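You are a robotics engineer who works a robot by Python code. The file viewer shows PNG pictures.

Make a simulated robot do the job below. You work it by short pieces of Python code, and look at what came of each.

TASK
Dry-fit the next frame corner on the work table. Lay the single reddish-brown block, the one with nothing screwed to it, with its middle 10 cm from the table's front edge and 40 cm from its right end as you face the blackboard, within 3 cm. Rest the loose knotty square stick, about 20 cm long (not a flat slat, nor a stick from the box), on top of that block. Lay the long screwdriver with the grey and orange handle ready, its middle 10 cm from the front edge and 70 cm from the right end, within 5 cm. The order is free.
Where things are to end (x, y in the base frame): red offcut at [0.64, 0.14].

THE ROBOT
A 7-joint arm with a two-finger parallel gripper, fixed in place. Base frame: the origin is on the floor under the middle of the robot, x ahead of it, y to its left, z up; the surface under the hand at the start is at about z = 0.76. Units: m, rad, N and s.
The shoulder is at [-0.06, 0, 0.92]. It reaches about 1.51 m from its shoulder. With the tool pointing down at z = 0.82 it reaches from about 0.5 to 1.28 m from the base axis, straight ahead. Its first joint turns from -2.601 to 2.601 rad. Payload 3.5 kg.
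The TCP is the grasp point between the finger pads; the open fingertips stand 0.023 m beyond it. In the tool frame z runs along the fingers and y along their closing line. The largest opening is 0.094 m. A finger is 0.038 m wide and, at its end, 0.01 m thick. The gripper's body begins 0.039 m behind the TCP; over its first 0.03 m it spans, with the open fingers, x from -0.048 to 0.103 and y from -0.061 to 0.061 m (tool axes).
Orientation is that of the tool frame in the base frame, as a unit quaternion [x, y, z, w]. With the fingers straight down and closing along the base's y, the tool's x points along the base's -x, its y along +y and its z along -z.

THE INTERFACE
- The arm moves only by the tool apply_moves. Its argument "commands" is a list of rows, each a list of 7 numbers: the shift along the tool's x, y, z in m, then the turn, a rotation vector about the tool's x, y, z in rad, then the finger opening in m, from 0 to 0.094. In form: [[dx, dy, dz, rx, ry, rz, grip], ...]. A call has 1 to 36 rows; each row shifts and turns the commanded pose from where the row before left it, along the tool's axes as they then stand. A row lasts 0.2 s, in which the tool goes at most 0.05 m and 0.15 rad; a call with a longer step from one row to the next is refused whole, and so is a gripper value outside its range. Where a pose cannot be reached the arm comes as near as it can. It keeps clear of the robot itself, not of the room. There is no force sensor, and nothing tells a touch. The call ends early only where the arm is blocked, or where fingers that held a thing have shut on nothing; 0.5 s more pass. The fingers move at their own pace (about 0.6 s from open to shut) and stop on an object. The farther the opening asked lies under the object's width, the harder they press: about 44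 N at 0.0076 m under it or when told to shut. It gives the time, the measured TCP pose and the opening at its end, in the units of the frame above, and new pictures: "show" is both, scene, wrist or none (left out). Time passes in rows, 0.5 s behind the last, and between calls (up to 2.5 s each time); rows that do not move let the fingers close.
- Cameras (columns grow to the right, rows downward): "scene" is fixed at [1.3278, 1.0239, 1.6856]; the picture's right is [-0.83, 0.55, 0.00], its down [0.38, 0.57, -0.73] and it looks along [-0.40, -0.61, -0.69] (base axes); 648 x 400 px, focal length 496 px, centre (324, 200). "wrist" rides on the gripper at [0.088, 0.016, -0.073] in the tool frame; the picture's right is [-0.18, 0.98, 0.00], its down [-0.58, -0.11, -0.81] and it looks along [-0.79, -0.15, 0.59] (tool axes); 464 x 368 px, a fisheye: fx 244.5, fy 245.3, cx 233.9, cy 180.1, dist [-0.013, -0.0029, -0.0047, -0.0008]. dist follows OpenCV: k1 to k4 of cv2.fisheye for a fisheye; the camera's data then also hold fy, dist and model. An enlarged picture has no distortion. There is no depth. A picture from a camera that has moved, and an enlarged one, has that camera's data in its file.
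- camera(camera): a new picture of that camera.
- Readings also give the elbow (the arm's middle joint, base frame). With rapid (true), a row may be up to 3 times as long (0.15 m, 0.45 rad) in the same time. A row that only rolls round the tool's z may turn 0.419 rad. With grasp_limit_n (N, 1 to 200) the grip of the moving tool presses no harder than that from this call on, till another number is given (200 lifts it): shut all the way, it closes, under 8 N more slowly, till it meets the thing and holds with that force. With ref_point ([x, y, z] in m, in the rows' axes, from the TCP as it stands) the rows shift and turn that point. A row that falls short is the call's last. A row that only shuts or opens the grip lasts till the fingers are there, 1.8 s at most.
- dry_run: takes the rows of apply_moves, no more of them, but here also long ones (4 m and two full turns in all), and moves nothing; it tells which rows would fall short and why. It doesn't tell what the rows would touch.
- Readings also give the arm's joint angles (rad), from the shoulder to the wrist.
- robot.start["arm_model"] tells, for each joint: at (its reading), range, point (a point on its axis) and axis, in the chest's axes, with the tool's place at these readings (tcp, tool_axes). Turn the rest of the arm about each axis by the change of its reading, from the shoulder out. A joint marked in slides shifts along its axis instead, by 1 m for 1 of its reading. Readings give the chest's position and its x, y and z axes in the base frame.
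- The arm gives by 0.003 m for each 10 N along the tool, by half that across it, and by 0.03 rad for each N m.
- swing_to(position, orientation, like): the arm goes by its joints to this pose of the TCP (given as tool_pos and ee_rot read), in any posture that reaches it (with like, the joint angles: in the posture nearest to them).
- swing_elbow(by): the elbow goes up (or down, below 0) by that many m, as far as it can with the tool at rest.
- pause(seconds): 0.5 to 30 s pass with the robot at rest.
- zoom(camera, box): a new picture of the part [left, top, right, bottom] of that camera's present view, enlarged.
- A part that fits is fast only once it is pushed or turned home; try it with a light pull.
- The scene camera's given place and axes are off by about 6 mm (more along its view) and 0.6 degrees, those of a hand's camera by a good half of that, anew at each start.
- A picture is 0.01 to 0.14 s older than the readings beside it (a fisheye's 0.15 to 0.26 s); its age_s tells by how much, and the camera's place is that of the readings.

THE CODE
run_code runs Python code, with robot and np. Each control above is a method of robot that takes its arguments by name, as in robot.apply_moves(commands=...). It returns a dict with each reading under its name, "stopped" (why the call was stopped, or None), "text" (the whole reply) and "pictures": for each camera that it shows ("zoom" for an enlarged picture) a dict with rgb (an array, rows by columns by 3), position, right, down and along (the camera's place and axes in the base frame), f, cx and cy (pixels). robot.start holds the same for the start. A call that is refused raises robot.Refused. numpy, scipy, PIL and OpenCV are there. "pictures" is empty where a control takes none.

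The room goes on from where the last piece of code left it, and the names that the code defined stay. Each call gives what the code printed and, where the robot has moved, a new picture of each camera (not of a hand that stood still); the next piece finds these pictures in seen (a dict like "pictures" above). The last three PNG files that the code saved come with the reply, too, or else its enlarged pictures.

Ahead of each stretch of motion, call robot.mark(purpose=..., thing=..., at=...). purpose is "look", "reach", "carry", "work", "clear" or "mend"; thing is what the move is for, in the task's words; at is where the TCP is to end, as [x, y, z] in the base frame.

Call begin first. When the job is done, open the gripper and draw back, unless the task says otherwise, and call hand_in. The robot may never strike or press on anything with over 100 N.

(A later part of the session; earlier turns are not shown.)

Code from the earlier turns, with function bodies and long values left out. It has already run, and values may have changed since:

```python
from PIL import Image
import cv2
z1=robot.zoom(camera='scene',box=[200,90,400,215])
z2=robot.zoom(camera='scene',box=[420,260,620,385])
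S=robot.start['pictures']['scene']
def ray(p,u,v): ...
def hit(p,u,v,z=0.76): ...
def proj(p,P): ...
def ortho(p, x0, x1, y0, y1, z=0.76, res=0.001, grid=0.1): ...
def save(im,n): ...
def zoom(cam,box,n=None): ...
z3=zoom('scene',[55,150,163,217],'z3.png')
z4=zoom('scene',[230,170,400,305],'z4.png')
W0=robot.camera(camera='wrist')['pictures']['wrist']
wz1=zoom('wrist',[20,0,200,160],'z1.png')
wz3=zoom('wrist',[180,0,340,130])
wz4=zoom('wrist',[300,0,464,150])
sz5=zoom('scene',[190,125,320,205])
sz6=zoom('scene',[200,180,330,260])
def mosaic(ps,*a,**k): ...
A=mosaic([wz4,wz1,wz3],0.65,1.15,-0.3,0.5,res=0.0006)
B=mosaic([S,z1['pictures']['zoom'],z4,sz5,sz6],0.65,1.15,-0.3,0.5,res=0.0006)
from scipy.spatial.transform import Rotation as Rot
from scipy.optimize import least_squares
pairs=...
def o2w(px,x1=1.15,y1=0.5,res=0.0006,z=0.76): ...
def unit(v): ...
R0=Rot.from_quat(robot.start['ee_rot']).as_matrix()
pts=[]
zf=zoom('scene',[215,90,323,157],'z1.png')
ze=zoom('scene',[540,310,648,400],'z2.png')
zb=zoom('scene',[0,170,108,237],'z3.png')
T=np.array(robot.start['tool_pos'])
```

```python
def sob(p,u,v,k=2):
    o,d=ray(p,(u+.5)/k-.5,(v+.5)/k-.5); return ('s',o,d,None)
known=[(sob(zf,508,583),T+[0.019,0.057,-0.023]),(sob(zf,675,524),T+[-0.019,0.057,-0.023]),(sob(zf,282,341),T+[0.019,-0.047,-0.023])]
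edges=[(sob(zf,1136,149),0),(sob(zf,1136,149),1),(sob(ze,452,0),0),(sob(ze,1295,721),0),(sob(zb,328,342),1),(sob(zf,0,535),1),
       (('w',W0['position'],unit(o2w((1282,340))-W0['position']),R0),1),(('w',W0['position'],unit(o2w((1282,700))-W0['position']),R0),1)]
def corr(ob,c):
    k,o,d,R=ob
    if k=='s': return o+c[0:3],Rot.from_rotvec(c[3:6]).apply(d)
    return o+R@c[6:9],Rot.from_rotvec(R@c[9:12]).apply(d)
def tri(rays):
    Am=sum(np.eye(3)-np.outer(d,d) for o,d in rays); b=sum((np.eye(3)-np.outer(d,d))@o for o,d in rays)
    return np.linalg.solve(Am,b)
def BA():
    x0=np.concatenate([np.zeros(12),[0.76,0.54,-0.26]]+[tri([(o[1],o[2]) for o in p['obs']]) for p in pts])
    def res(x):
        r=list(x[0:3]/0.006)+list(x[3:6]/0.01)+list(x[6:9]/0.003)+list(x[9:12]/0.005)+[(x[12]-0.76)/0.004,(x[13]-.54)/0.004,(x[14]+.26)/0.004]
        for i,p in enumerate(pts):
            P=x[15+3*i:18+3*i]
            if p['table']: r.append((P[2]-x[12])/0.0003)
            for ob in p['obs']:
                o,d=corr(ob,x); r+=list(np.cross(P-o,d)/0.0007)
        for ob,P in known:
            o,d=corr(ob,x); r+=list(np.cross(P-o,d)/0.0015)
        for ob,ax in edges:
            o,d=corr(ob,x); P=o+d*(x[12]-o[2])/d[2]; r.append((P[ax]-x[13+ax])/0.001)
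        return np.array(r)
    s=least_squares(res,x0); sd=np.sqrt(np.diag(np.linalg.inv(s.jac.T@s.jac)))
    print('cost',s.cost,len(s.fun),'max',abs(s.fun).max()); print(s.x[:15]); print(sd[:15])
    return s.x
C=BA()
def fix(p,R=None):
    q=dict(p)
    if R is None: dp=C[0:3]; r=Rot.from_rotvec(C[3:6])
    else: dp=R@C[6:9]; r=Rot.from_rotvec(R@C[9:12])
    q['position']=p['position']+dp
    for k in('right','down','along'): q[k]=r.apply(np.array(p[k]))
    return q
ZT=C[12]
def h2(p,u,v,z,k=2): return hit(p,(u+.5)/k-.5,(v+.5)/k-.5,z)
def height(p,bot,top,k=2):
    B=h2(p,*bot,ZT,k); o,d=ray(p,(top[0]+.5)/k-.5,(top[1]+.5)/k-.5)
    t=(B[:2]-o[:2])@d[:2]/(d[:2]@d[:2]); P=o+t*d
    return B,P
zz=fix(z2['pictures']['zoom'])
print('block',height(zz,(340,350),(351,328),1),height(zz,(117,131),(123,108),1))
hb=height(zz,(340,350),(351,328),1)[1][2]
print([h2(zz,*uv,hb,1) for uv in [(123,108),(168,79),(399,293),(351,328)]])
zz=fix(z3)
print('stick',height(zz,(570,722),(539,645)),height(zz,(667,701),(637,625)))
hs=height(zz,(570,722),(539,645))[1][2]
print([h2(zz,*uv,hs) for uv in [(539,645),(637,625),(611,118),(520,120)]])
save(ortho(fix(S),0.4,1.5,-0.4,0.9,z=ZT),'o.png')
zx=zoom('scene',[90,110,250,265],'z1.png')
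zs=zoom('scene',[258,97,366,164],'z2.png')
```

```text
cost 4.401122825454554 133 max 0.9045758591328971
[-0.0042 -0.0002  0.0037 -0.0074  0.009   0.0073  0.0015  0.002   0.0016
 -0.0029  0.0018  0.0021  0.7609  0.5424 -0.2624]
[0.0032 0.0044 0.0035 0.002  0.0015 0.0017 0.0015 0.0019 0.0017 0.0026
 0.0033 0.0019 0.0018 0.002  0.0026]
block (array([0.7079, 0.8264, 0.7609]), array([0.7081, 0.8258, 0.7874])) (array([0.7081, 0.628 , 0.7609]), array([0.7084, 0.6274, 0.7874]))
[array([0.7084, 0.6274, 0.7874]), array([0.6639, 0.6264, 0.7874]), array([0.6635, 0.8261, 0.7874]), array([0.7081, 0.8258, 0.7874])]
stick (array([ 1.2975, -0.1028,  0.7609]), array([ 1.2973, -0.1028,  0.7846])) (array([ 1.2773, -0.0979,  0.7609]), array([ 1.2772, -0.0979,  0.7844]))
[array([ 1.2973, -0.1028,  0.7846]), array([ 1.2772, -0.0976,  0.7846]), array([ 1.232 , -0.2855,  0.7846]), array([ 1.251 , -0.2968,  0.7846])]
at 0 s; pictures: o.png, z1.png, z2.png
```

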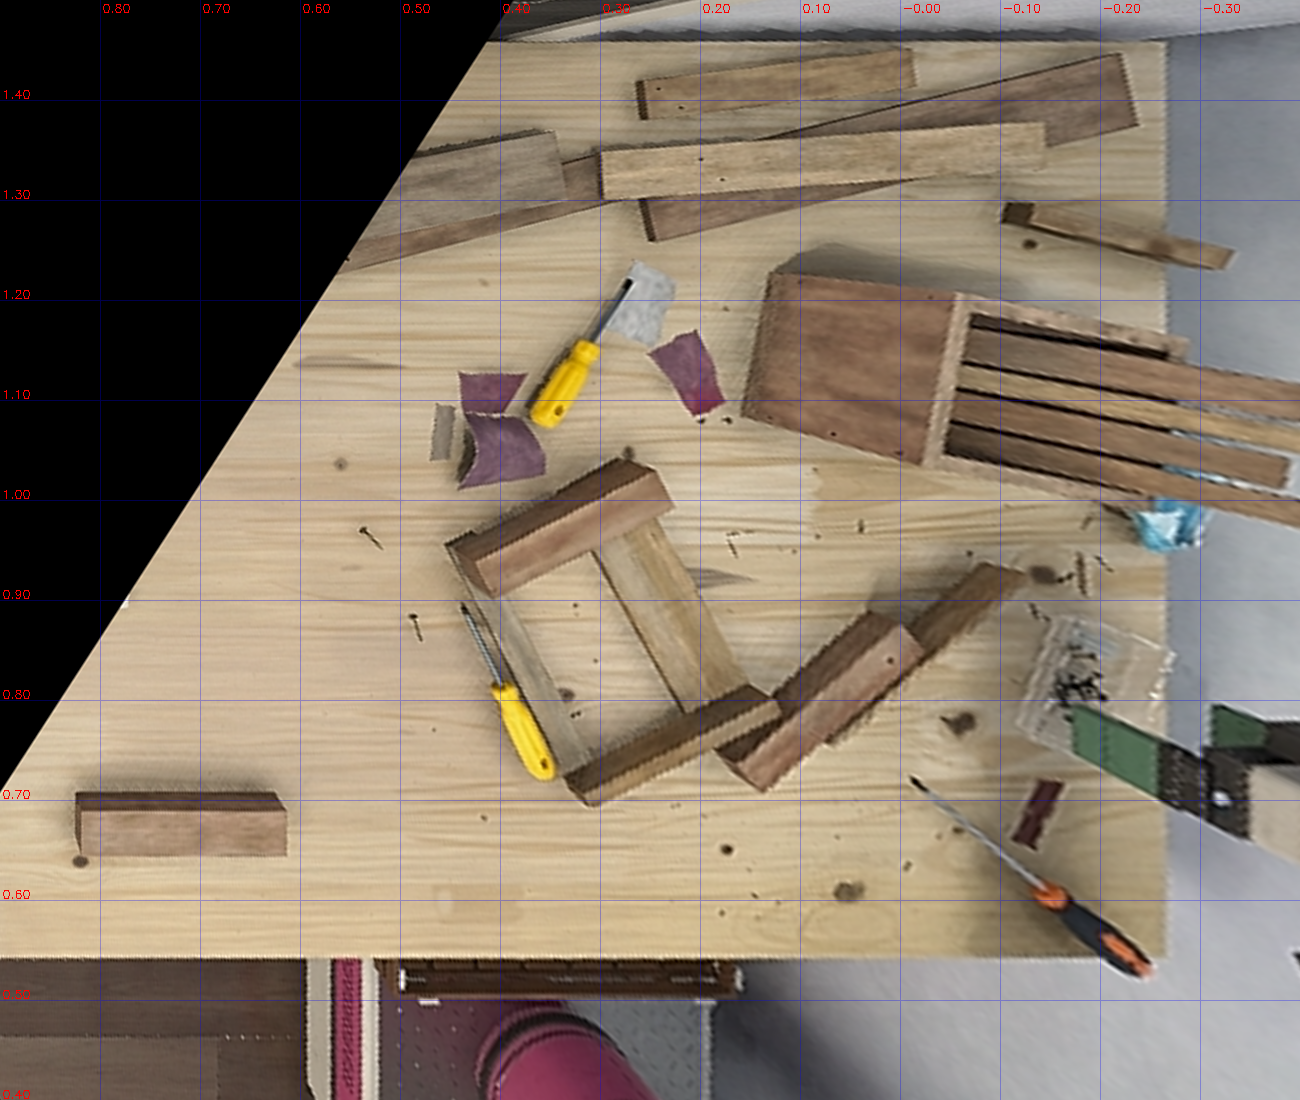

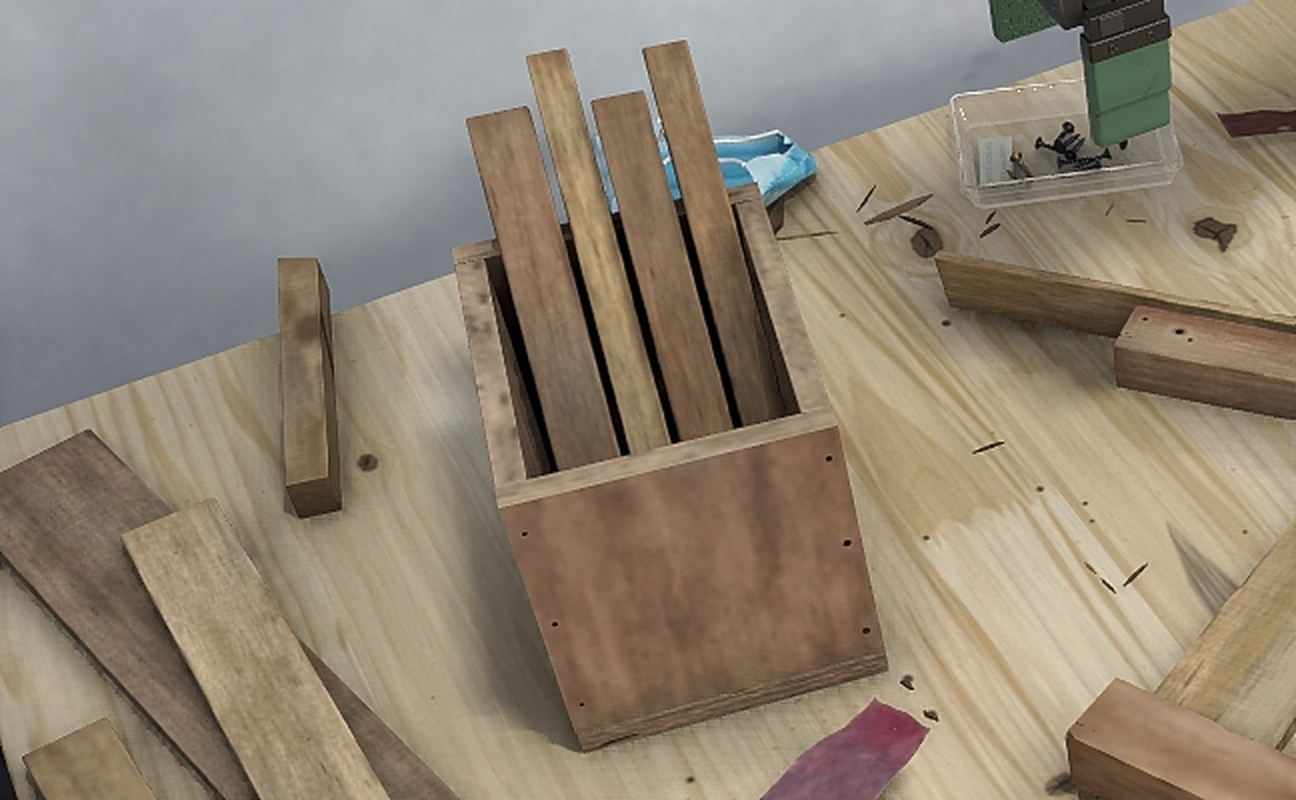

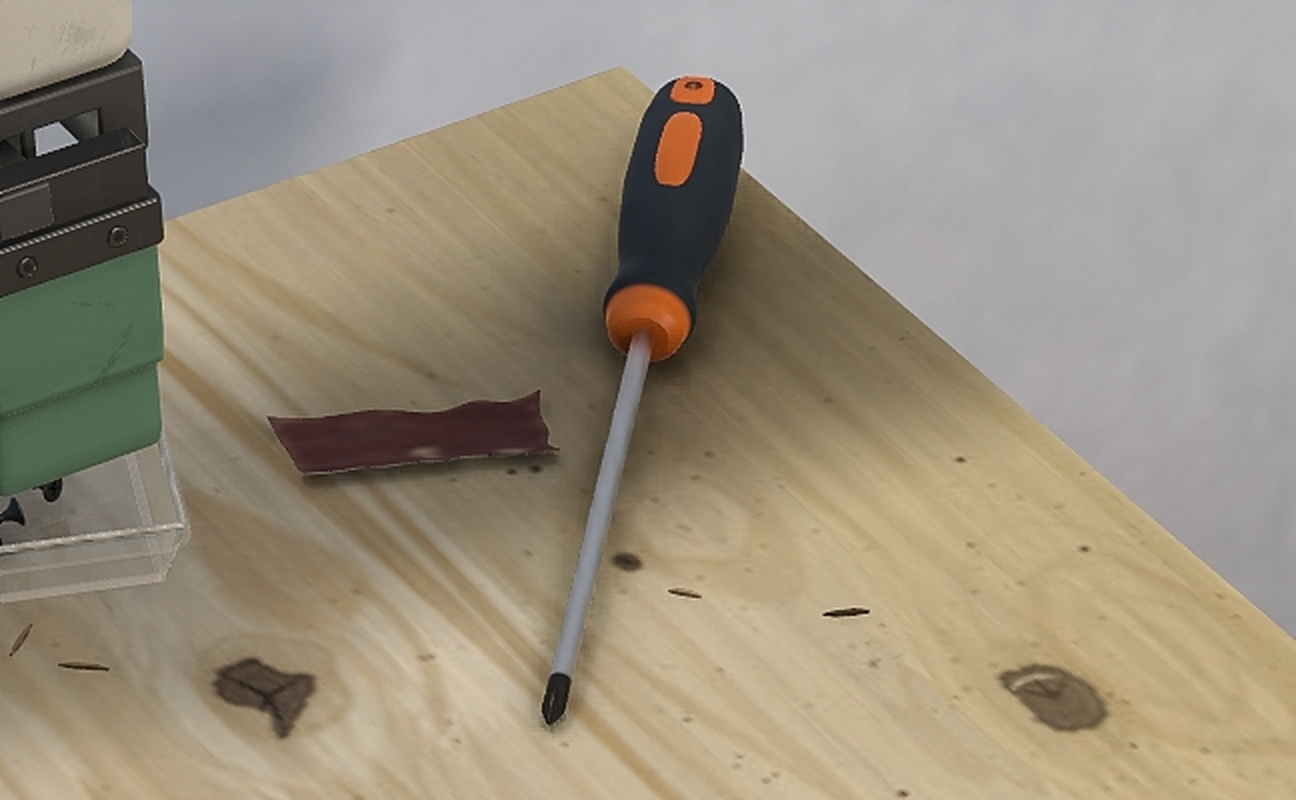

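```python
zz=fix(zx)
print(height(zz,(582,750),(498,507)),height(zz,(888,668),(838,425)))
hx=height(zz,(582,750),(498,507))[1][2]
cs=[h2(zz,*uv,hx) for uv in [(498,507),(838,425),(757,183),(453,248)]]; print(cs)
u=unit(cs[2]-cs[1]); foot=cs[1]+u*0.015; foot[2]=ZT+0.02; rim=cs[2]-u*0.012+[0,0,0.01]
n=np.cross(rim-foot,cs[0]-cs[1])
tips=[]
for uv in [(467,118),(527,107),(527,54),(567,48),(592,100),(643,91),(643,47),(686,40)]:
    o,d=ray(zz,uv[0]/2,uv[1]/2); P=o+d*((foot-o)@n)/(d@n); tips.append(P); print(P)
Wf=fix(W0,R0)
im=cv2.resize(W0['rgb'],None,fx=3,fy=3,interpolation=cv2.INTER_CUBIC)
for P in tips:
    L=[P+t*unit(foot-rim) for t in np.linspace(0,0.2,30)]
    for q in proj(Wf,L): cv2.circle(im,tuple((q*3+1).astype(int)),1,(255,0,0),-1)
for a,b in [([1.2772,-0.0976,0.7846],[1.232,-0.2855,0.7846]),([1.2772,-0.0976,ZT],[1.232,-0.2855,ZT]),([1.2973,-0.1028,0.7846],[1.251,-0.2968,0.7846])]:
    for q in proj(Wf,np.linspace(a,b,20)): cv2.circle(im,tuple((q*3+1).astype(int)),1,(0,0,255),-1)
save(cv2.resize(im[450:800,350:900],None,fx=2,fy=2),'w.png')
zz=fix(zs)
print('tip',h2(zz,551,724,ZT+0.002),'collar',h2(zz,648,318,ZT+0.015),'end',h2(zz,696,92,ZT+0.022),'mid', h2(zz,680,185,ZT+0.019))
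print('width',np.linalg.norm(h2(zz,622,180,ZT+0.019)-h2(zz,739,182,ZT+0.019)),np.linalg.norm(h2(zz,603,310,ZT+0.015)-h2(zz,697,312,ZT+0.015)))
zz=fix(zb)
for uv in [(115,0),(320,360)]:
    o,d=ray(zz,uv[0]/2,uv[1]/2)
    print([o+d*(x-o[0])/d[0] for x in (1.47,1.48,1.50)])
zw=zoom('scene',[440,0,648,200],'z1.png')
zr=zoom('scene',[200,20,400,150],'z2.png')
```

```text
(array([1.2277, 0.1306, 0.7609]), array([1.228 , 0.1305, 0.9211])) (array([1.0837, 0.1606, 0.7609]), array([1.0831, 0.1607, 0.9212]))
[array([1.228 , 0.1305, 0.9211]), array([1.0831, 0.1607, 0.9211]), array([ 1.0447, -0.0303,  0.9211]), array([ 1.1885, -0.0602,  0.9211])]
[ 1.1602 -0.0871  0.9706]
[ 1.1328 -0.081   0.9702]
[ 1.1228 -0.0985  0.9874]
[ 1.1046 -0.094   0.9868]
[ 1.1037 -0.0727  0.9683]
[ 1.0799 -0.0673  0.9678]
[ 1.0714 -0.0819  0.9822]
[ 1.0512 -0.0772  0.9817]
tip [ 0.724  -0.0042  0.7629] collar [ 0.617  -0.1286  0.7759] end [ 0.5508 -0.2085  0.7829] mid [ 0.5778 -0.1742  0.7799]
width 0.0327209163877722 0.025661862109102467
[array([ 1.47  , -0.3324,  0.8195]), array([ 1.48  , -0.425 ,  0.7601]), array([ 1.5   , -0.6102,  0.6413])]
[array([ 1.47  , -0.3437,  0.6976]), array([ 1.48  , -0.437 ,  0.6299]), array([ 1.5   , -0.6238,  0.4944])]
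at 0 s; pictures: w.png, z1.png, z2.png
```

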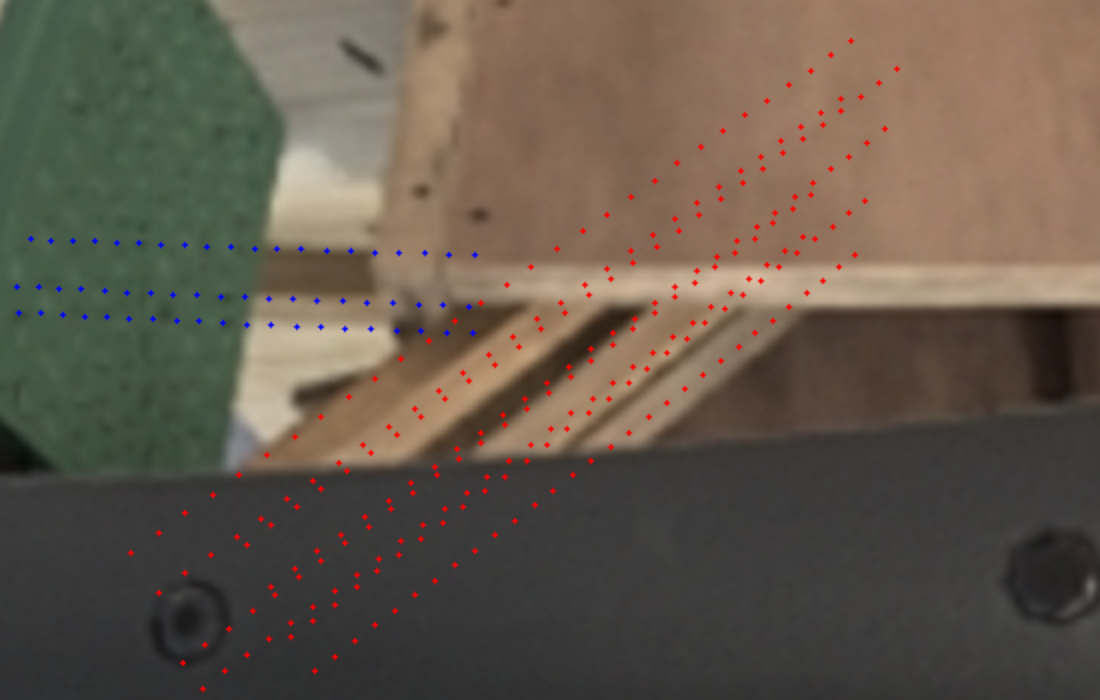

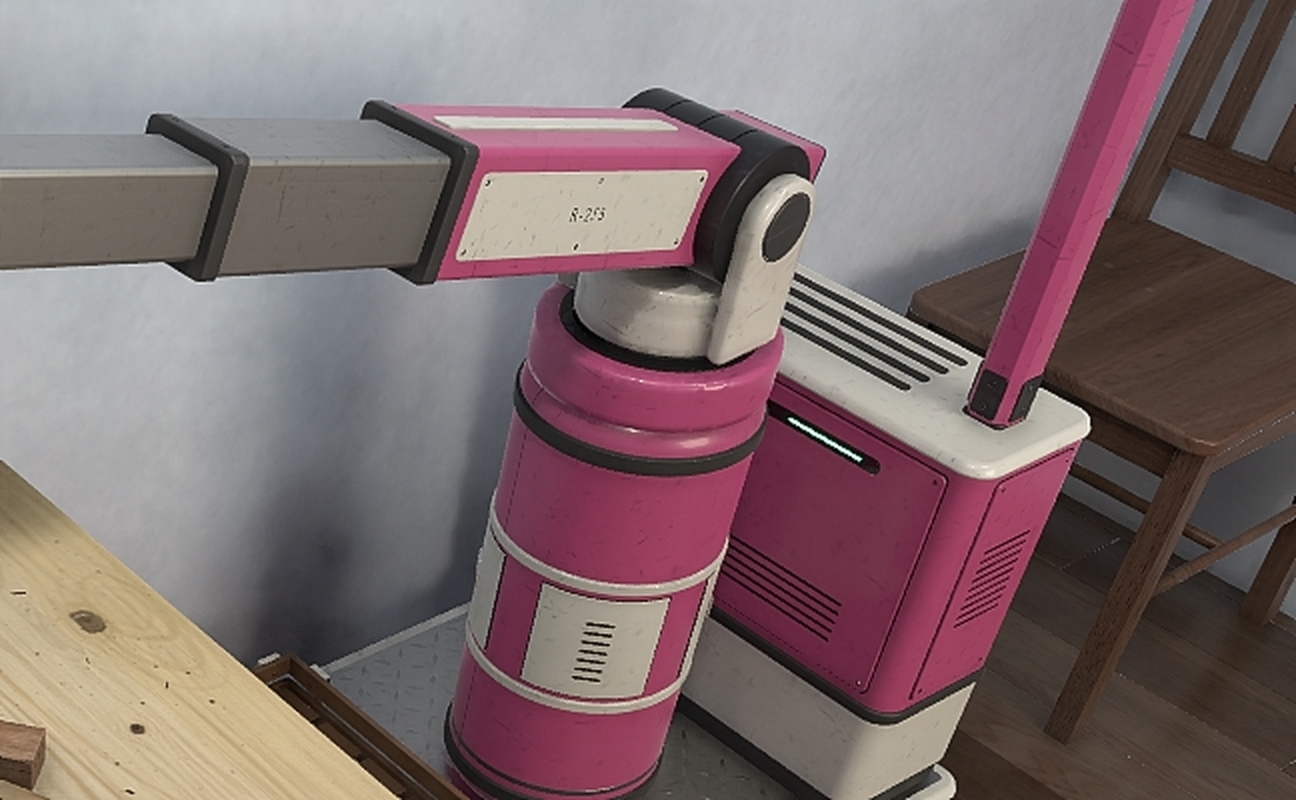

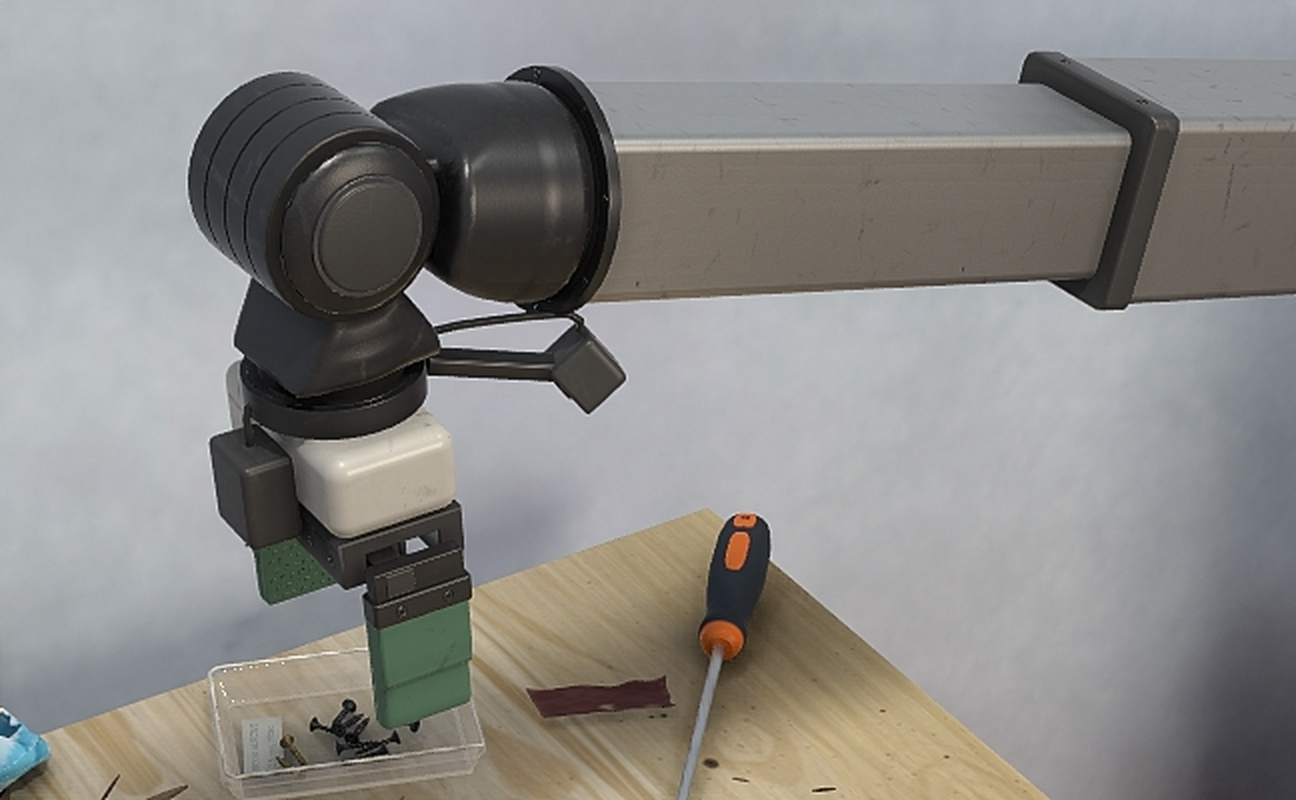

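```python
from scipy.spatial.transform import Slerp
def Rdown(yaw,lean=0):
    a=np.radians(yaw); x=np.array([np.cos(a),np.sin(a),0]); z=np.array([0,0,-1.])
    return Rot.from_matrix(np.stack([x,np.cross(z,x),z],1))*Rot.from_rotvec([0,np.radians(lean),0])
cmd=dict(p=np.array(robot.start['tool_pos'],float),R=Rdown(180),g=0.094)
def rounded(W,rad):
    W=[np.array(w,float) for w in W]; out=[W[0]]
    for i in range(1,len(W)-1):
        a,b,c=W[i-1:i+2]; r=rad[i-1] if np.ndim(rad) else rad
        la=np.linalg.norm(b-a); lc=np.linalg.norm(c-b)
        ra=min(r,la*(0.75 if i==1 else 0.5)); rc=min(r,lc*(0.75 if i==len(W)-2 else 0.5))
        p0=b+(a-b)/la*ra; p2=b+(c-b)/lc*rc
        out+=[(1-t)**2*p0+2*t*(1-t)*b+t*t*p2 for t in np.linspace(0,1,20)]
    out.append(W[-1]); return np.array(out)
def plan(W,R=None,g=None,rad=0.08,vmax=0.045,rs=(0,1),acc=0.012,wmax=0.135):
    P=rounded([cmd['p']]+list(W),rad); s=np.r_[0,np.cumsum(np.linalg.norm(np.diff(P,axis=0),axis=1))]; L=s[-1]
    R=cmd['R'] if R is None else R; g=cmd['g'] if g is None else g
    ang=(cmd['R'].inv()*R).magnitude(); sl=Slerp([0,1],Rot.concatenate([cmd['R'],R]))
    ss=np.linspace(0,L,2001); f=np.clip((ss/L-rs[0])/(rs[1]-rs[0]),0,1)
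    sm=(ss[1:]+ss[:-1])/2; ds=L/2000
    v=np.minimum.reduce([np.full(2000,vmax),np.sqrt(2*acc*sm),np.sqrt(2*acc*(L-sm)),wmax*ds/np.maximum(ang*np.diff(f),1e-12)])
    for i in range(1,2000): v[i]=min(v[i],np.sqrt(v[i-1]**2+2*acc*ds))
    for i in range(1998,-1,-1): v[i]=min(v[i],np.sqrt(v[i+1]**2+2*acc*ds))
    t=np.r_[0,np.cumsum(ds/v)]; n=int(np.ceil(t[-1])); sk=np.interp(np.linspace(0,t[-1],n+1)[1:],t,ss)
    poses=[]
    for k,x in enumerate(sk):
        gk=g if k>=n//3 else cmd['g']
        poses.append((np.array([np.interp(x,s,P[:,j]) for j in range(3)]),sl(float(np.interp(x,ss,f))),gk))
    return poses
def rows_of(poses):
    p,R=cmd['p'],cmd['R']; rows=[]
    for q,Q,g in poses:
        rows.append([float(a) for a in (*R.inv().apply(q-p),*(R.inv()*Q).as_rotvec(),g)]); p,R=q,Q
    return rows
def run(poses,**k):
    global last
    last=robot.apply_moves(commands=rows_of(poses),**k)
    cmd['p'],cmd['R'],cmd['g']=poses[-1]
    print(len(poses),'rows;',last['text']); print('err',np.array(last['tool_pos'])-cmd['p'],(Rot.from_quat(last['ee_rot'])*cmd['R'].inv()).as_rotvec(),last['stopped'])
    return last
def hold(g,n=1): return [(cmd['p'],cmd['R'],g)]*n
tgt=[0.588,-0.163,0.865]
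ps=plan([[0.60,-0.155,0.95],tgt],Rdown(49.7),0.07,rad=0.15,rs=(0,0.93))
d=robot.dry_run(commands=rows_of(ps)); print(len(ps),d['text'])
```

```text
21 every row is in reach
at 0 s; pictures: scene, wrist
```

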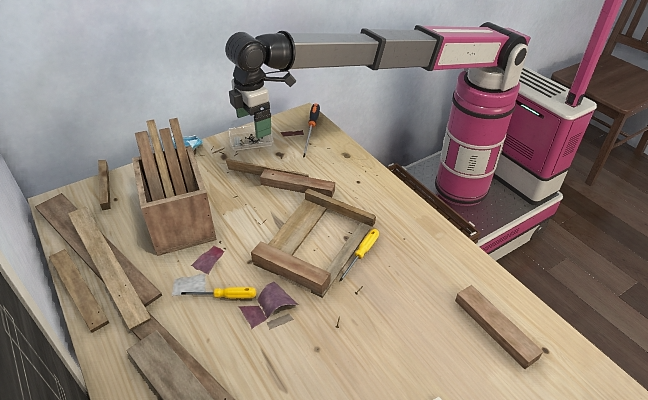

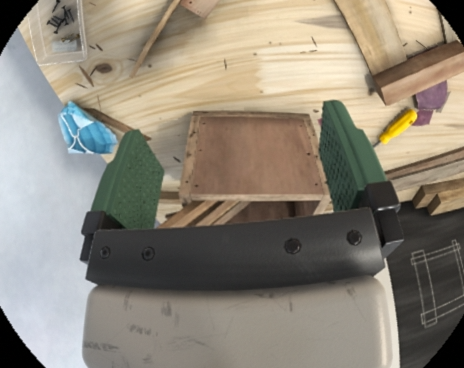

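```python
robot.mark(purpose='reach',thing='long screwdriver with the grey and orange handle',at=[0.588,-0.163,0.788])
run(ps)
def wr():
    r=robot.camera(camera='wrist'); R=Rot.from_quat(last['ee_rot']).as_matrix(); return r['pictures']['wrist'],R
W1,R1=wr()
wz=zoom('wrist',[130,20,370,230],'z1.png')
a=ortho(fix(W1,R1),0.5,0.75,-0.3,0.0,z=ZT+0.018,res=0.0005,grid=0.05); b=ortho(fix(zs),0.5,0.75,-0.3,0.0,z=ZT+0.018,res=0.0005,grid=0.05)
save(np.hstack([a,b]),'o.png')
```

```text
21 rows; clock: 5.2
tool_pos: [0.5865, -0.1633, 0.8658]
ee_rot: [0.907, 0.421, -0.001, 0.001]
finger_gap: 0.07
joint angles: [0.248, 1.745, 0.045, 0.093, -0.002, -1.747, 2.025]
elbow: [0.4913, -0.1397, 1.0207]
joints allow a turn about the tool's z of: [0.873, -4.887]
chest position: [-0.0609, 0.0002, 0.9197]
chest axes: [[1.0, 0.0, 0.0003], [0.0, 1.0, 0.0001], [-0.0003, -0.0001, 1.0]]
err [-0.0015 -0.0003  0.0008] [-0.0027  0.001   0.0017] None
at 5 s; pictures: scene, wrist, z1.png, o.png
```

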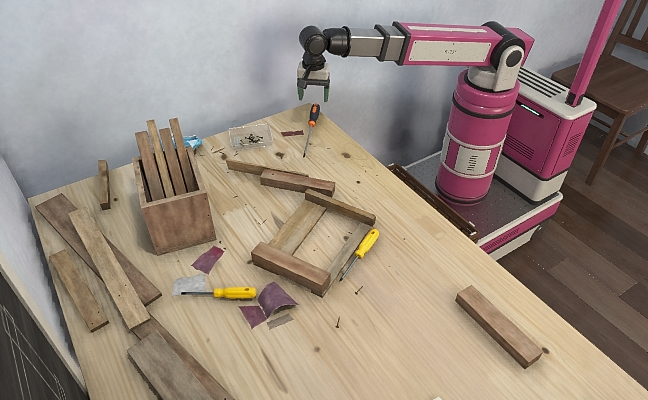

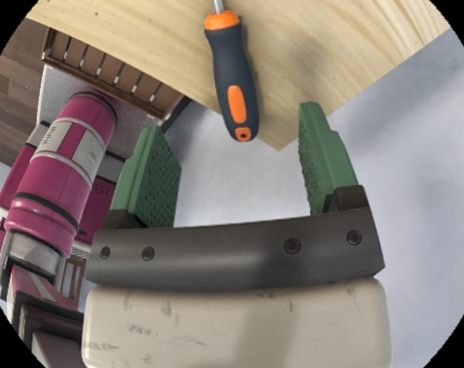

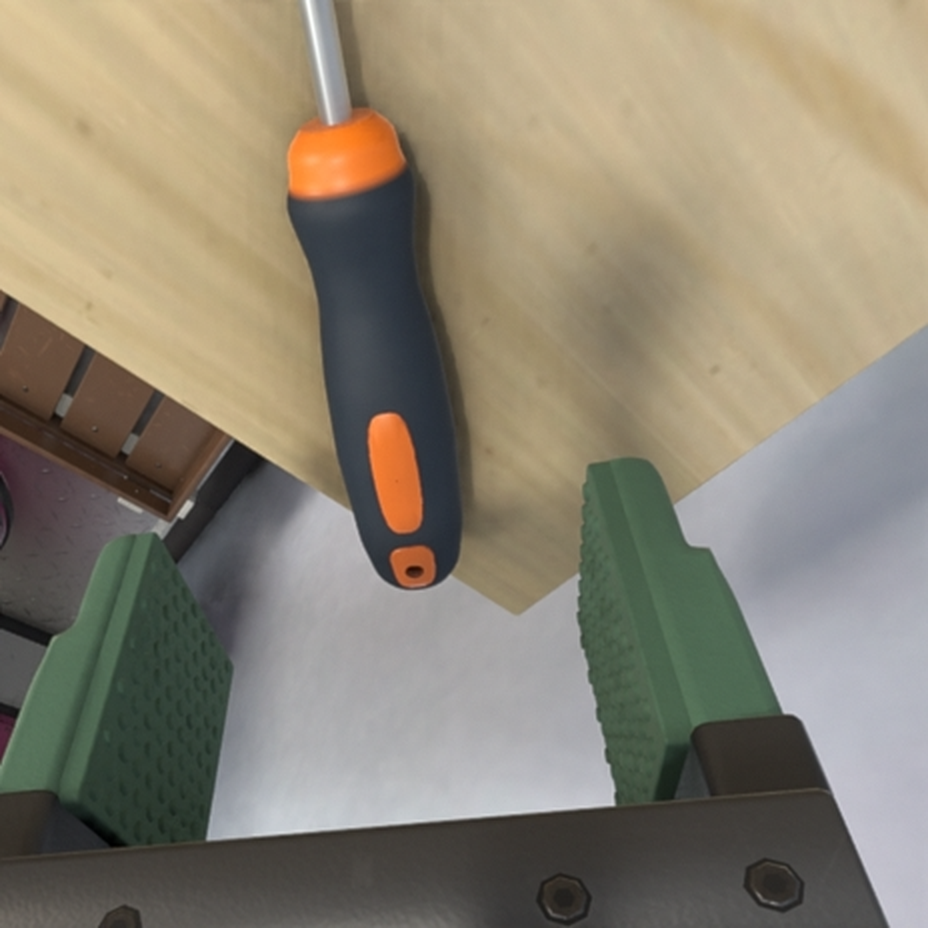

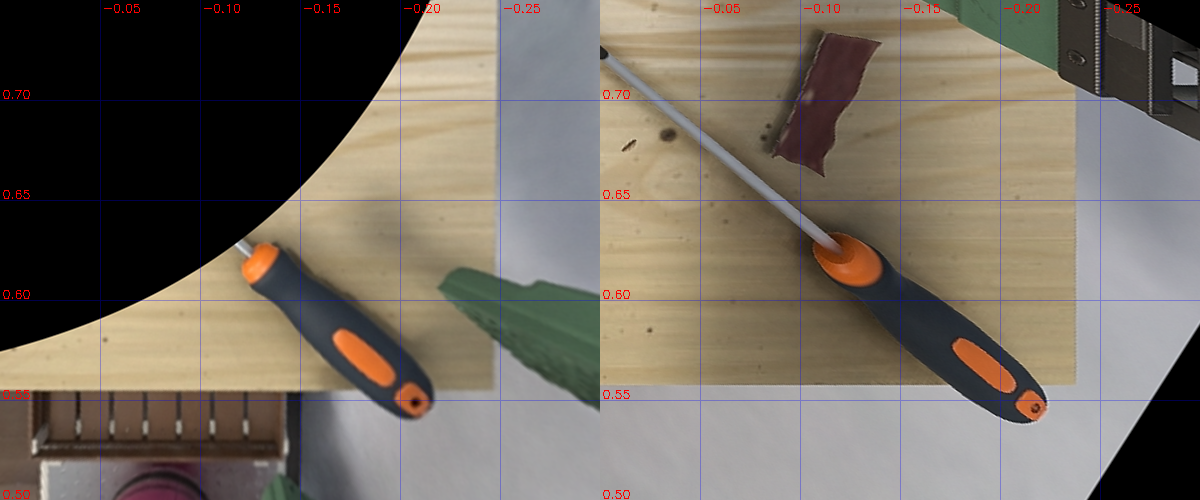

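```python
def wob(p,R,u,v,k=2):
    o,d=ray(p,(u+.5)/k-.5,(v+.5)/k-.5); return ('w',o,d,R)
pts.append(dict(table=0,obs=[wob(wz,R1,414,571),sob(zs,693,85)]))
pts.append(dict(table=1,obs=[wob(wz,R1,519,616),sob(zs,620,66)]))
pts.append(dict(table=0,obs=[wob(wz,R1,385,412),sob(zs,670,185)]))
edges+= [(wob(wz,R1,519,616),0),(wob(wz,R1,519,616),1),(wob(wz,R1,0,290),0),(wob(wz,R1,927,324),1)]
C=BA(); ZT=C[12]; print(C[-9:].reshape(3,3))
print('shaft root',tri([corr(wob(wz,R1,336,118),C),corr(sob(zs,641,340),C)]))
print('tip',h2(fix(zs),551,724,ZT+0.002))
q=fix(wz,R1)
print([h2(q,*uv,ZT+0.017) for uv in [(326,400),(449,385),(352,515),(461,500)]])
print([h2(q,*uv,0) for uv in [(265,460),(175,565)]])
_=zoom('wrist',[40,230,120,320],'z1.png')
```

```text
cost 4.839333996129234 156 max 0.8803036302859851
[-0.0049 -0.0008  0.0029 -0.0078  0.0088  0.0075  0.0017  0.0012  0.0019
 -0.0028  0.0017  0.002   0.7605  0.5425 -0.2634]
[0.0027 0.0043 0.003  0.0016 0.0012 0.0014 0.0011 0.001  0.0014 0.0024
 0.0031 0.0018 0.0013 0.0011 0.0014]
[[ 0.5589 -0.1978  0.7937]
 [ 0.5431 -0.2633  0.7605]
 [ 0.5887 -0.1632  0.7898]]
shaft root [ 0.6214 -0.1256  0.7723]
tip [ 0.7239 -0.0051  0.7625]
[array([ 0.5766, -0.1548,  0.7775]), array([ 0.5981, -0.1754,  0.7775]), array([ 0.5527, -0.1805,  0.7775]), array([ 0.5758, -0.2009,  0.7775])]
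[array([ 0.0376, -0.3747,  0.    ]), array([-0.2486, -0.3627,  0.    ])]
at 5 s; pictures: z1.png
```

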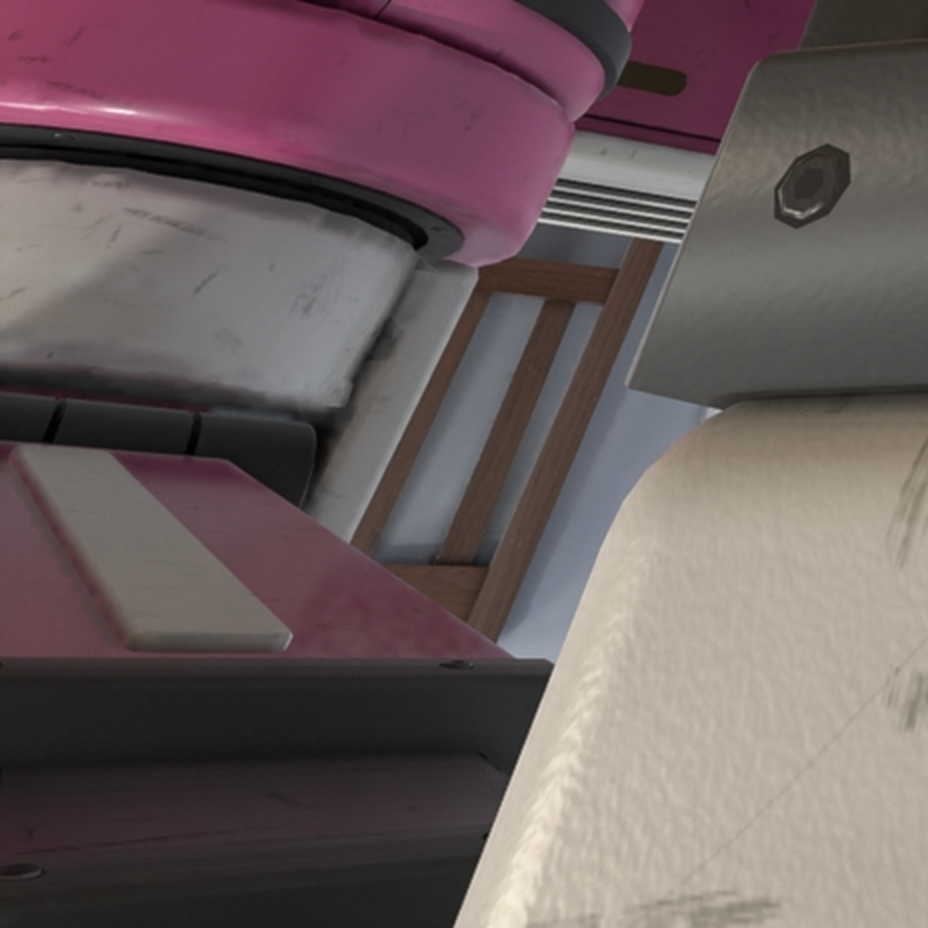

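```python
robot.mark(purpose='reach',thing='long screwdriver with the grey and orange handle',at=[0.586,-0.167,0.787])
ps=plan([[0.5862,-0.1672,0.787]],vmax=0.03)
ps+= [(ps[-1][0],ps[-1][1],0.07),(ps[-1][0],ps[-1][1],0.0)]
run(ps)
_=zoom('scene',[258,90,366,160],'z1.png')
```

```text
8 rows; clock: 7.4
tool_pos: [0.5858, -0.1657, 0.7858]
ee_rot: [0.907, 0.421, 0.0, 0.0]
finger_gap: 0.0301
joint angles: [0.253, 1.63, 0.042, 0.087, -0.002, -1.63, 2.019]
elbow: [0.492, -0.1434, 0.9565]
joints allow a turn about the tool's z of: [0.873, -4.887]
chest position: [-0.0609, 0.0002, 0.9197]
chest axes: [[1.0, 0.0, 0.0003], [0.0, 1.0, 0.0001], [-0.0003, -0.0001, 1.0]]
err [-0.0004  0.0015 -0.0012] [0.     0.     0.0017] None
at 7 s; pictures: scene, wrist, z1.png
```

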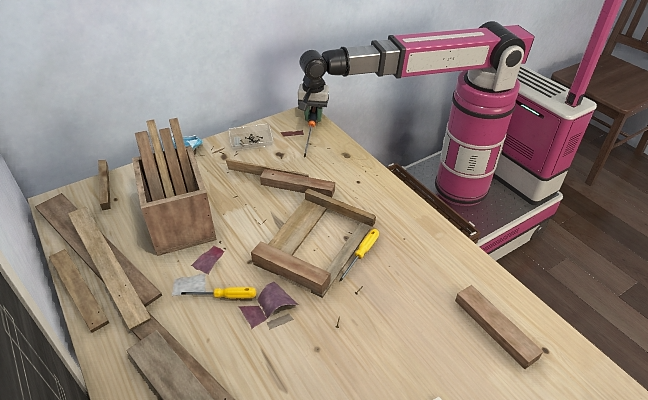

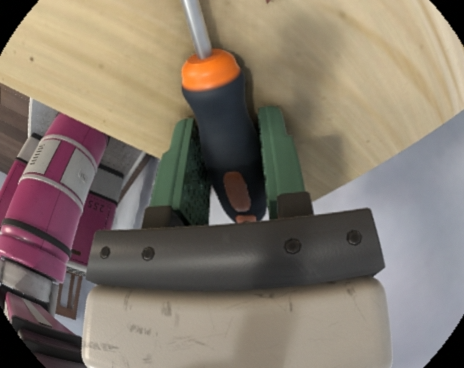

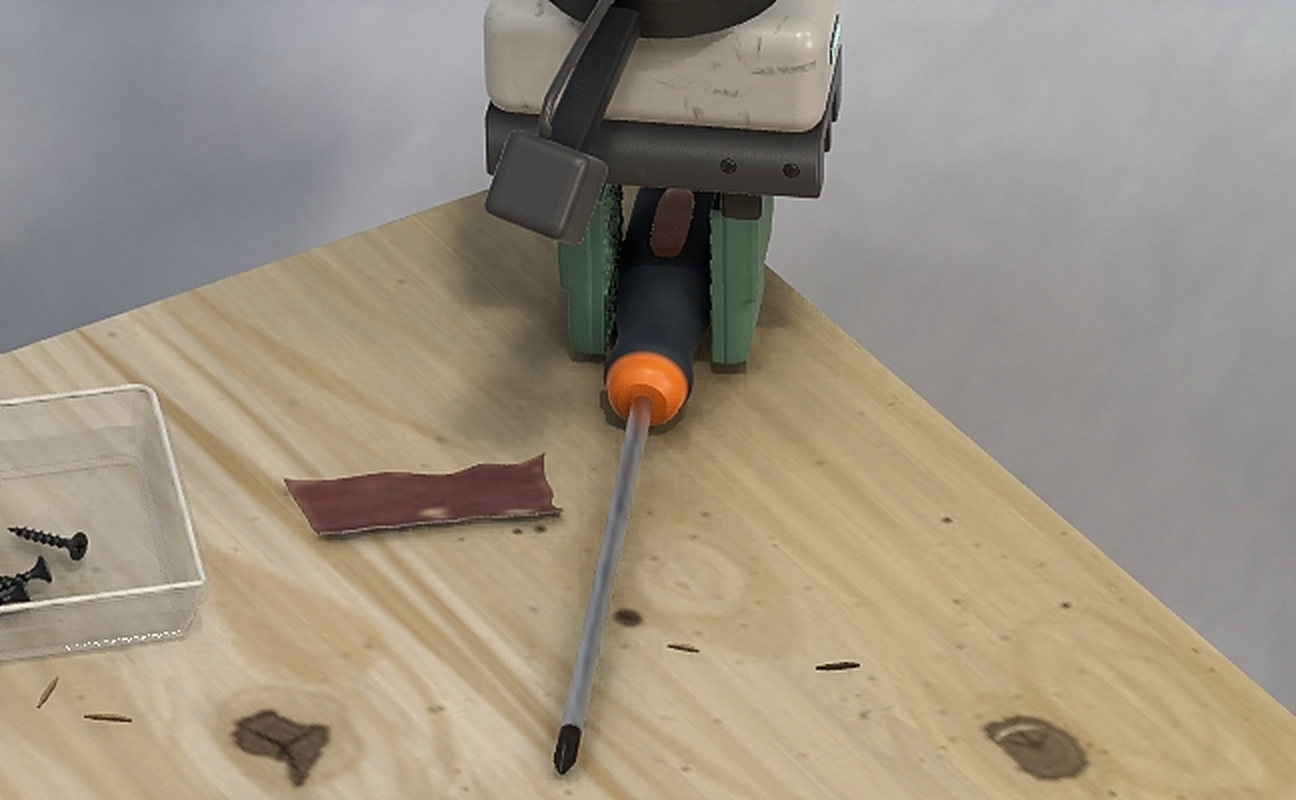

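```python
robot.mark(purpose='carry',thing='long screwdriver with the grey and orange handle',at=[0.642,0.364,0.787])
ps=plan([[0.5862,-0.1672,0.88],[0.642,0.364,0.88],[0.642,0.364,0.81]],Rdown(90),rad=0.06,rs=(0.06,0.8))
run(ps)
zq=zoom('scene',[360,170,520,290],'z1.png')
```

```text
19 rows; clock: 12.3
tool_pos: [0.6415, 0.3634, 0.8105]
ee_rot: [0.707, 0.707, -0.002, 0.002]
finger_gap: 0.03
joint angles: [-0.478, 1.651, 0.108, 0.145, -0.003, -1.653, 2.051]
elbow: [0.5536, 0.3176, 0.9728]
joints allow a turn about the tool's z of: [0.873, -5.061]
chest position: [-0.0608, 0.0011, 0.9197]
chest axes: [[1.0, 0.0, 0.0002], [0.0, 1.0, -0.0008], [-0.0002, 0.0008, 1.0]]
err [-0.0005 -0.0006  0.0005] [-0.0057  0.      0.    ] None
at 12 s; pictures: scene, wrist, z1.png
```

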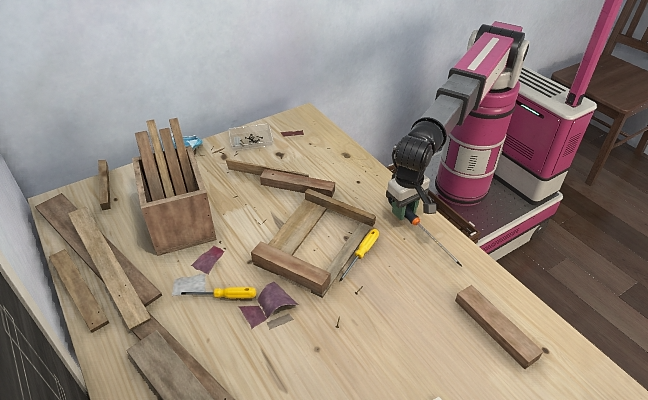

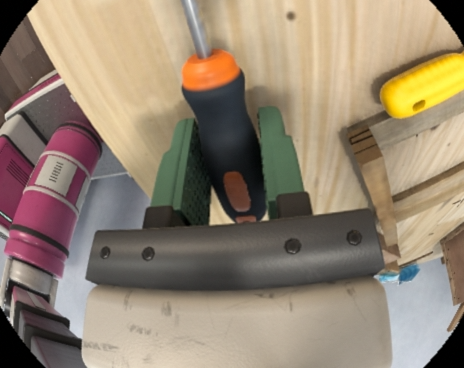

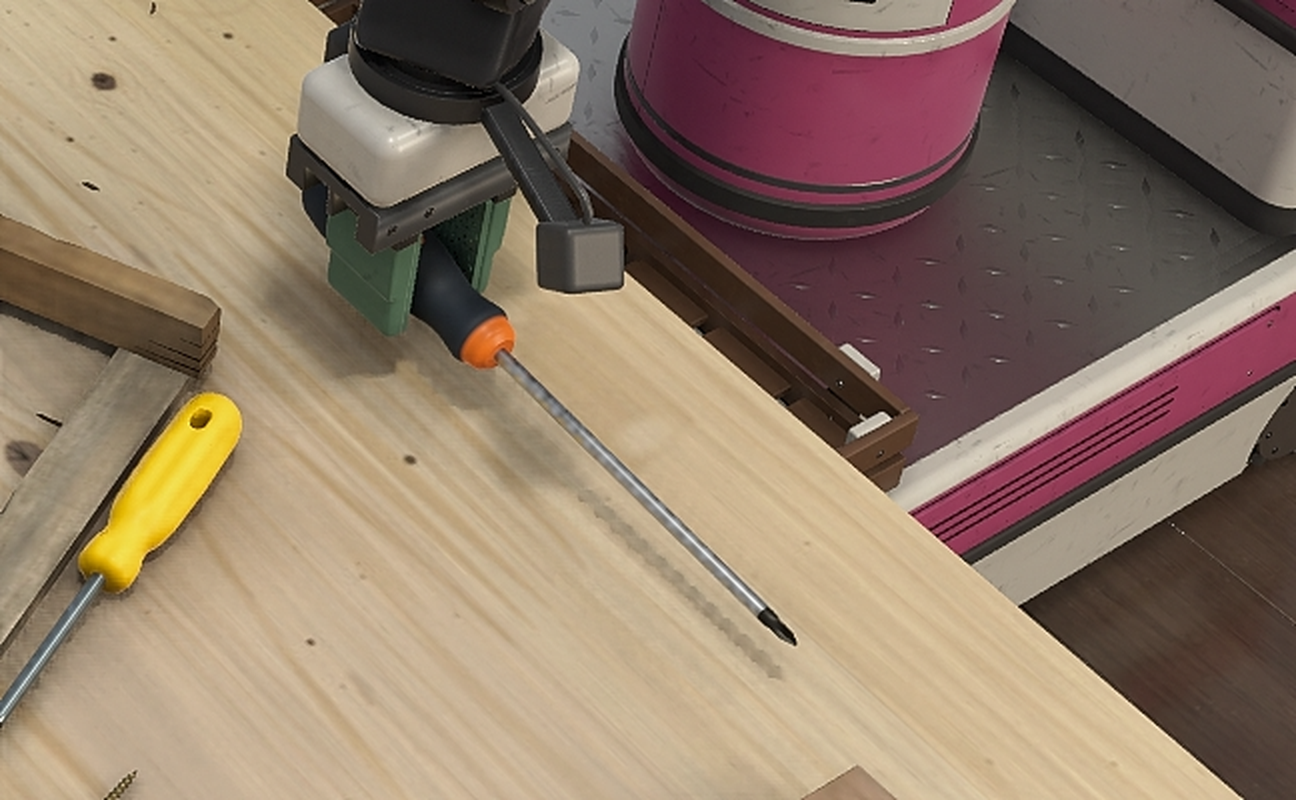

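```python
robot.mark(purpose='carry',thing='long screwdriver with the grey and orange handle',at=[0.642,0.364,0.786])
run(plan([[0.642,0.364,0.7862]],vmax=0.02,acc=0.008))
robot.mark(purpose='clear',thing='long screwdriver with the grey and orange handle',at=[0.642,0.364,0.786])
run(hold(0.075))
robot.mark(purpose='reach',thing='single reddish-brown block',at=[0.686,0.726,0.787])
run(plan([[0.642,0.364,0.875],[0.686,0.726,0.875],[0.686,0.726,0.845]],rad=0.05))
W2,R2=wr()
zq=zoom('scene',[380,180,560,380])
a=ortho(fix(W2,R2),0.58,0.8,0.58,0.88,z=ZT+0.0265,res=0.0005,grid=0.05); b=ortho(fix(z2['pictures']['zoom']),0.58,0.8,0.58,0.88,z=ZT+0.0265,res=0.0005,grid=0.05)
save(np.hstack([a,b]),'o.png')
```

```text
4 rows; clock: 13.6
tool_pos: [0.6425, 0.3631, 0.788]
ee_rot: [0.708, 0.707, -0.001, 0.002]
finger_gap: 0.03
joint angles: [-0.476, 1.621, 0.108, 0.145, -0.002, -1.623, 2.051]
elbow: [0.5515, 0.3158, 0.9567]
joints allow a turn about the tool's z of: [0.873, -5.061]
chest position: [-0.0608, 0.001, 0.9197]
chest axes: [[1.0, 0.0, 0.0003], [0.0, 1.0, -0.0008], [-0.0003, 0.0008, 1.0]]
err [ 0.0005 -0.0009  0.0018] [-0.0042 -0.0014 -0.0014] None
1 rows; clock: 14.6
tool_pos: [0.6425, 0.363, 0.7876]
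ee_rot: [0.708, 0.706, -0.001, 0.002]
finger_gap: 0.0748
joint angles: [-0.476, 1.621, 0.108, 0.145, -0.002, -1.621, 2.051]
elbow: [0.5534, 0.3193, 0.9561]
joints allow a turn about the tool's z of: [0.873, -5.061]
chest position: [-0.0608, 0.001, 0.9197]
chest axes: [[1.0, 0.0, 0.0003], [0.0, 1.0, -0.0008], [-0.0003, 0.0008, 1.0]]
err [ 0.0005 -0.001   0.0014] [-0.0042 -0.0014 -0.0028] None
14 rows; clock: 17.8
tool_pos: [0.6866, 0.7261, 0.8445]
ee_rot: [0.708, 0.706, -0.001, 0.002]
finger_gap: 0.0748
joint angles: [-0.77, 1.665, 0.236, 0.269, -0.002, -1.665, 2.344]
elbow: [0.6145, 0.6544, 1.0067]
joints allow a turn about the tool's z of: [0.524, -5.236]
chest position: [-0.0609, 0.0001, 0.9188]
chest axes: [[1.0, 0.0001, 0.0002], [-0.0001, 1.0, -0.0014], [-0.0002, 0.0014, 1.0]]
err [ 0.0006  0.0001 -0.0005] [-0.0042 -0.0014 -0.0028] None
at 18 s; pictures: scene, wrist, o.png
```

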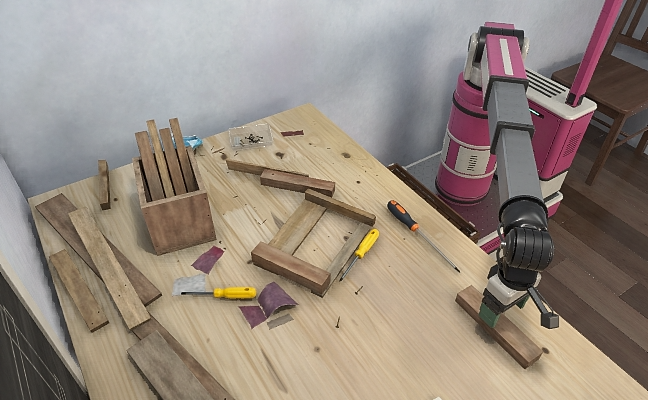

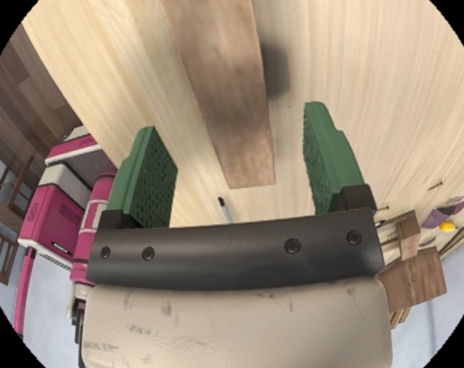

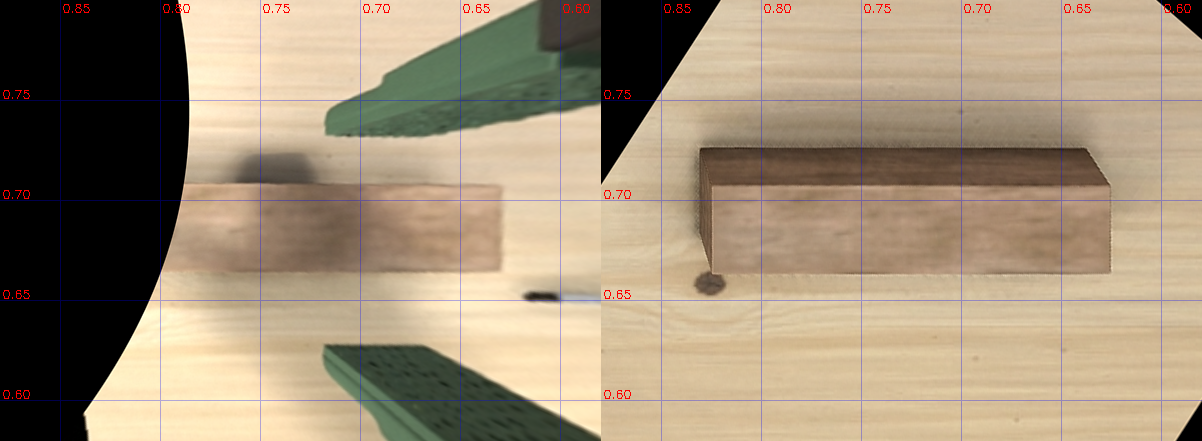

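```python
robot.mark(purpose='reach',thing='single reddish-brown block',at=[0.686,0.727,0.789])
ps=plan([[0.6857,0.7268,0.7885]],vmax=0.03)
ps+= [(ps[-1][0],ps[-1][1],0.075),(ps[-1][0],ps[-1][1],0.0)]
run(ps)
```

```text
7 rows; clock: 20.3
tool_pos: [0.6845, 0.7265, 0.7891]
ee_rot: [0.708, 0.706, -0.002, 0.003]
finger_gap: 0.0446
joint angles: [-0.771, 1.611, 0.234, 0.267, -0.003, -1.614, 2.346]
elbow: [0.6141, 0.6584, 0.9605]
joints allow a turn about the tool's z of: [0.524, -5.236]
chest position: [-0.0609, 0.0001, 0.9188]
chest axes: [[1.0, 0.0, 0.0002], [0.0, 1.0, -0.0014], [-0.0002, 0.0014, 1.0]]
err [-0.0012 -0.0003  0.0006] [-0.0071 -0.0014 -0.0028] None
at 20 s; pictures: scene, wrist
```

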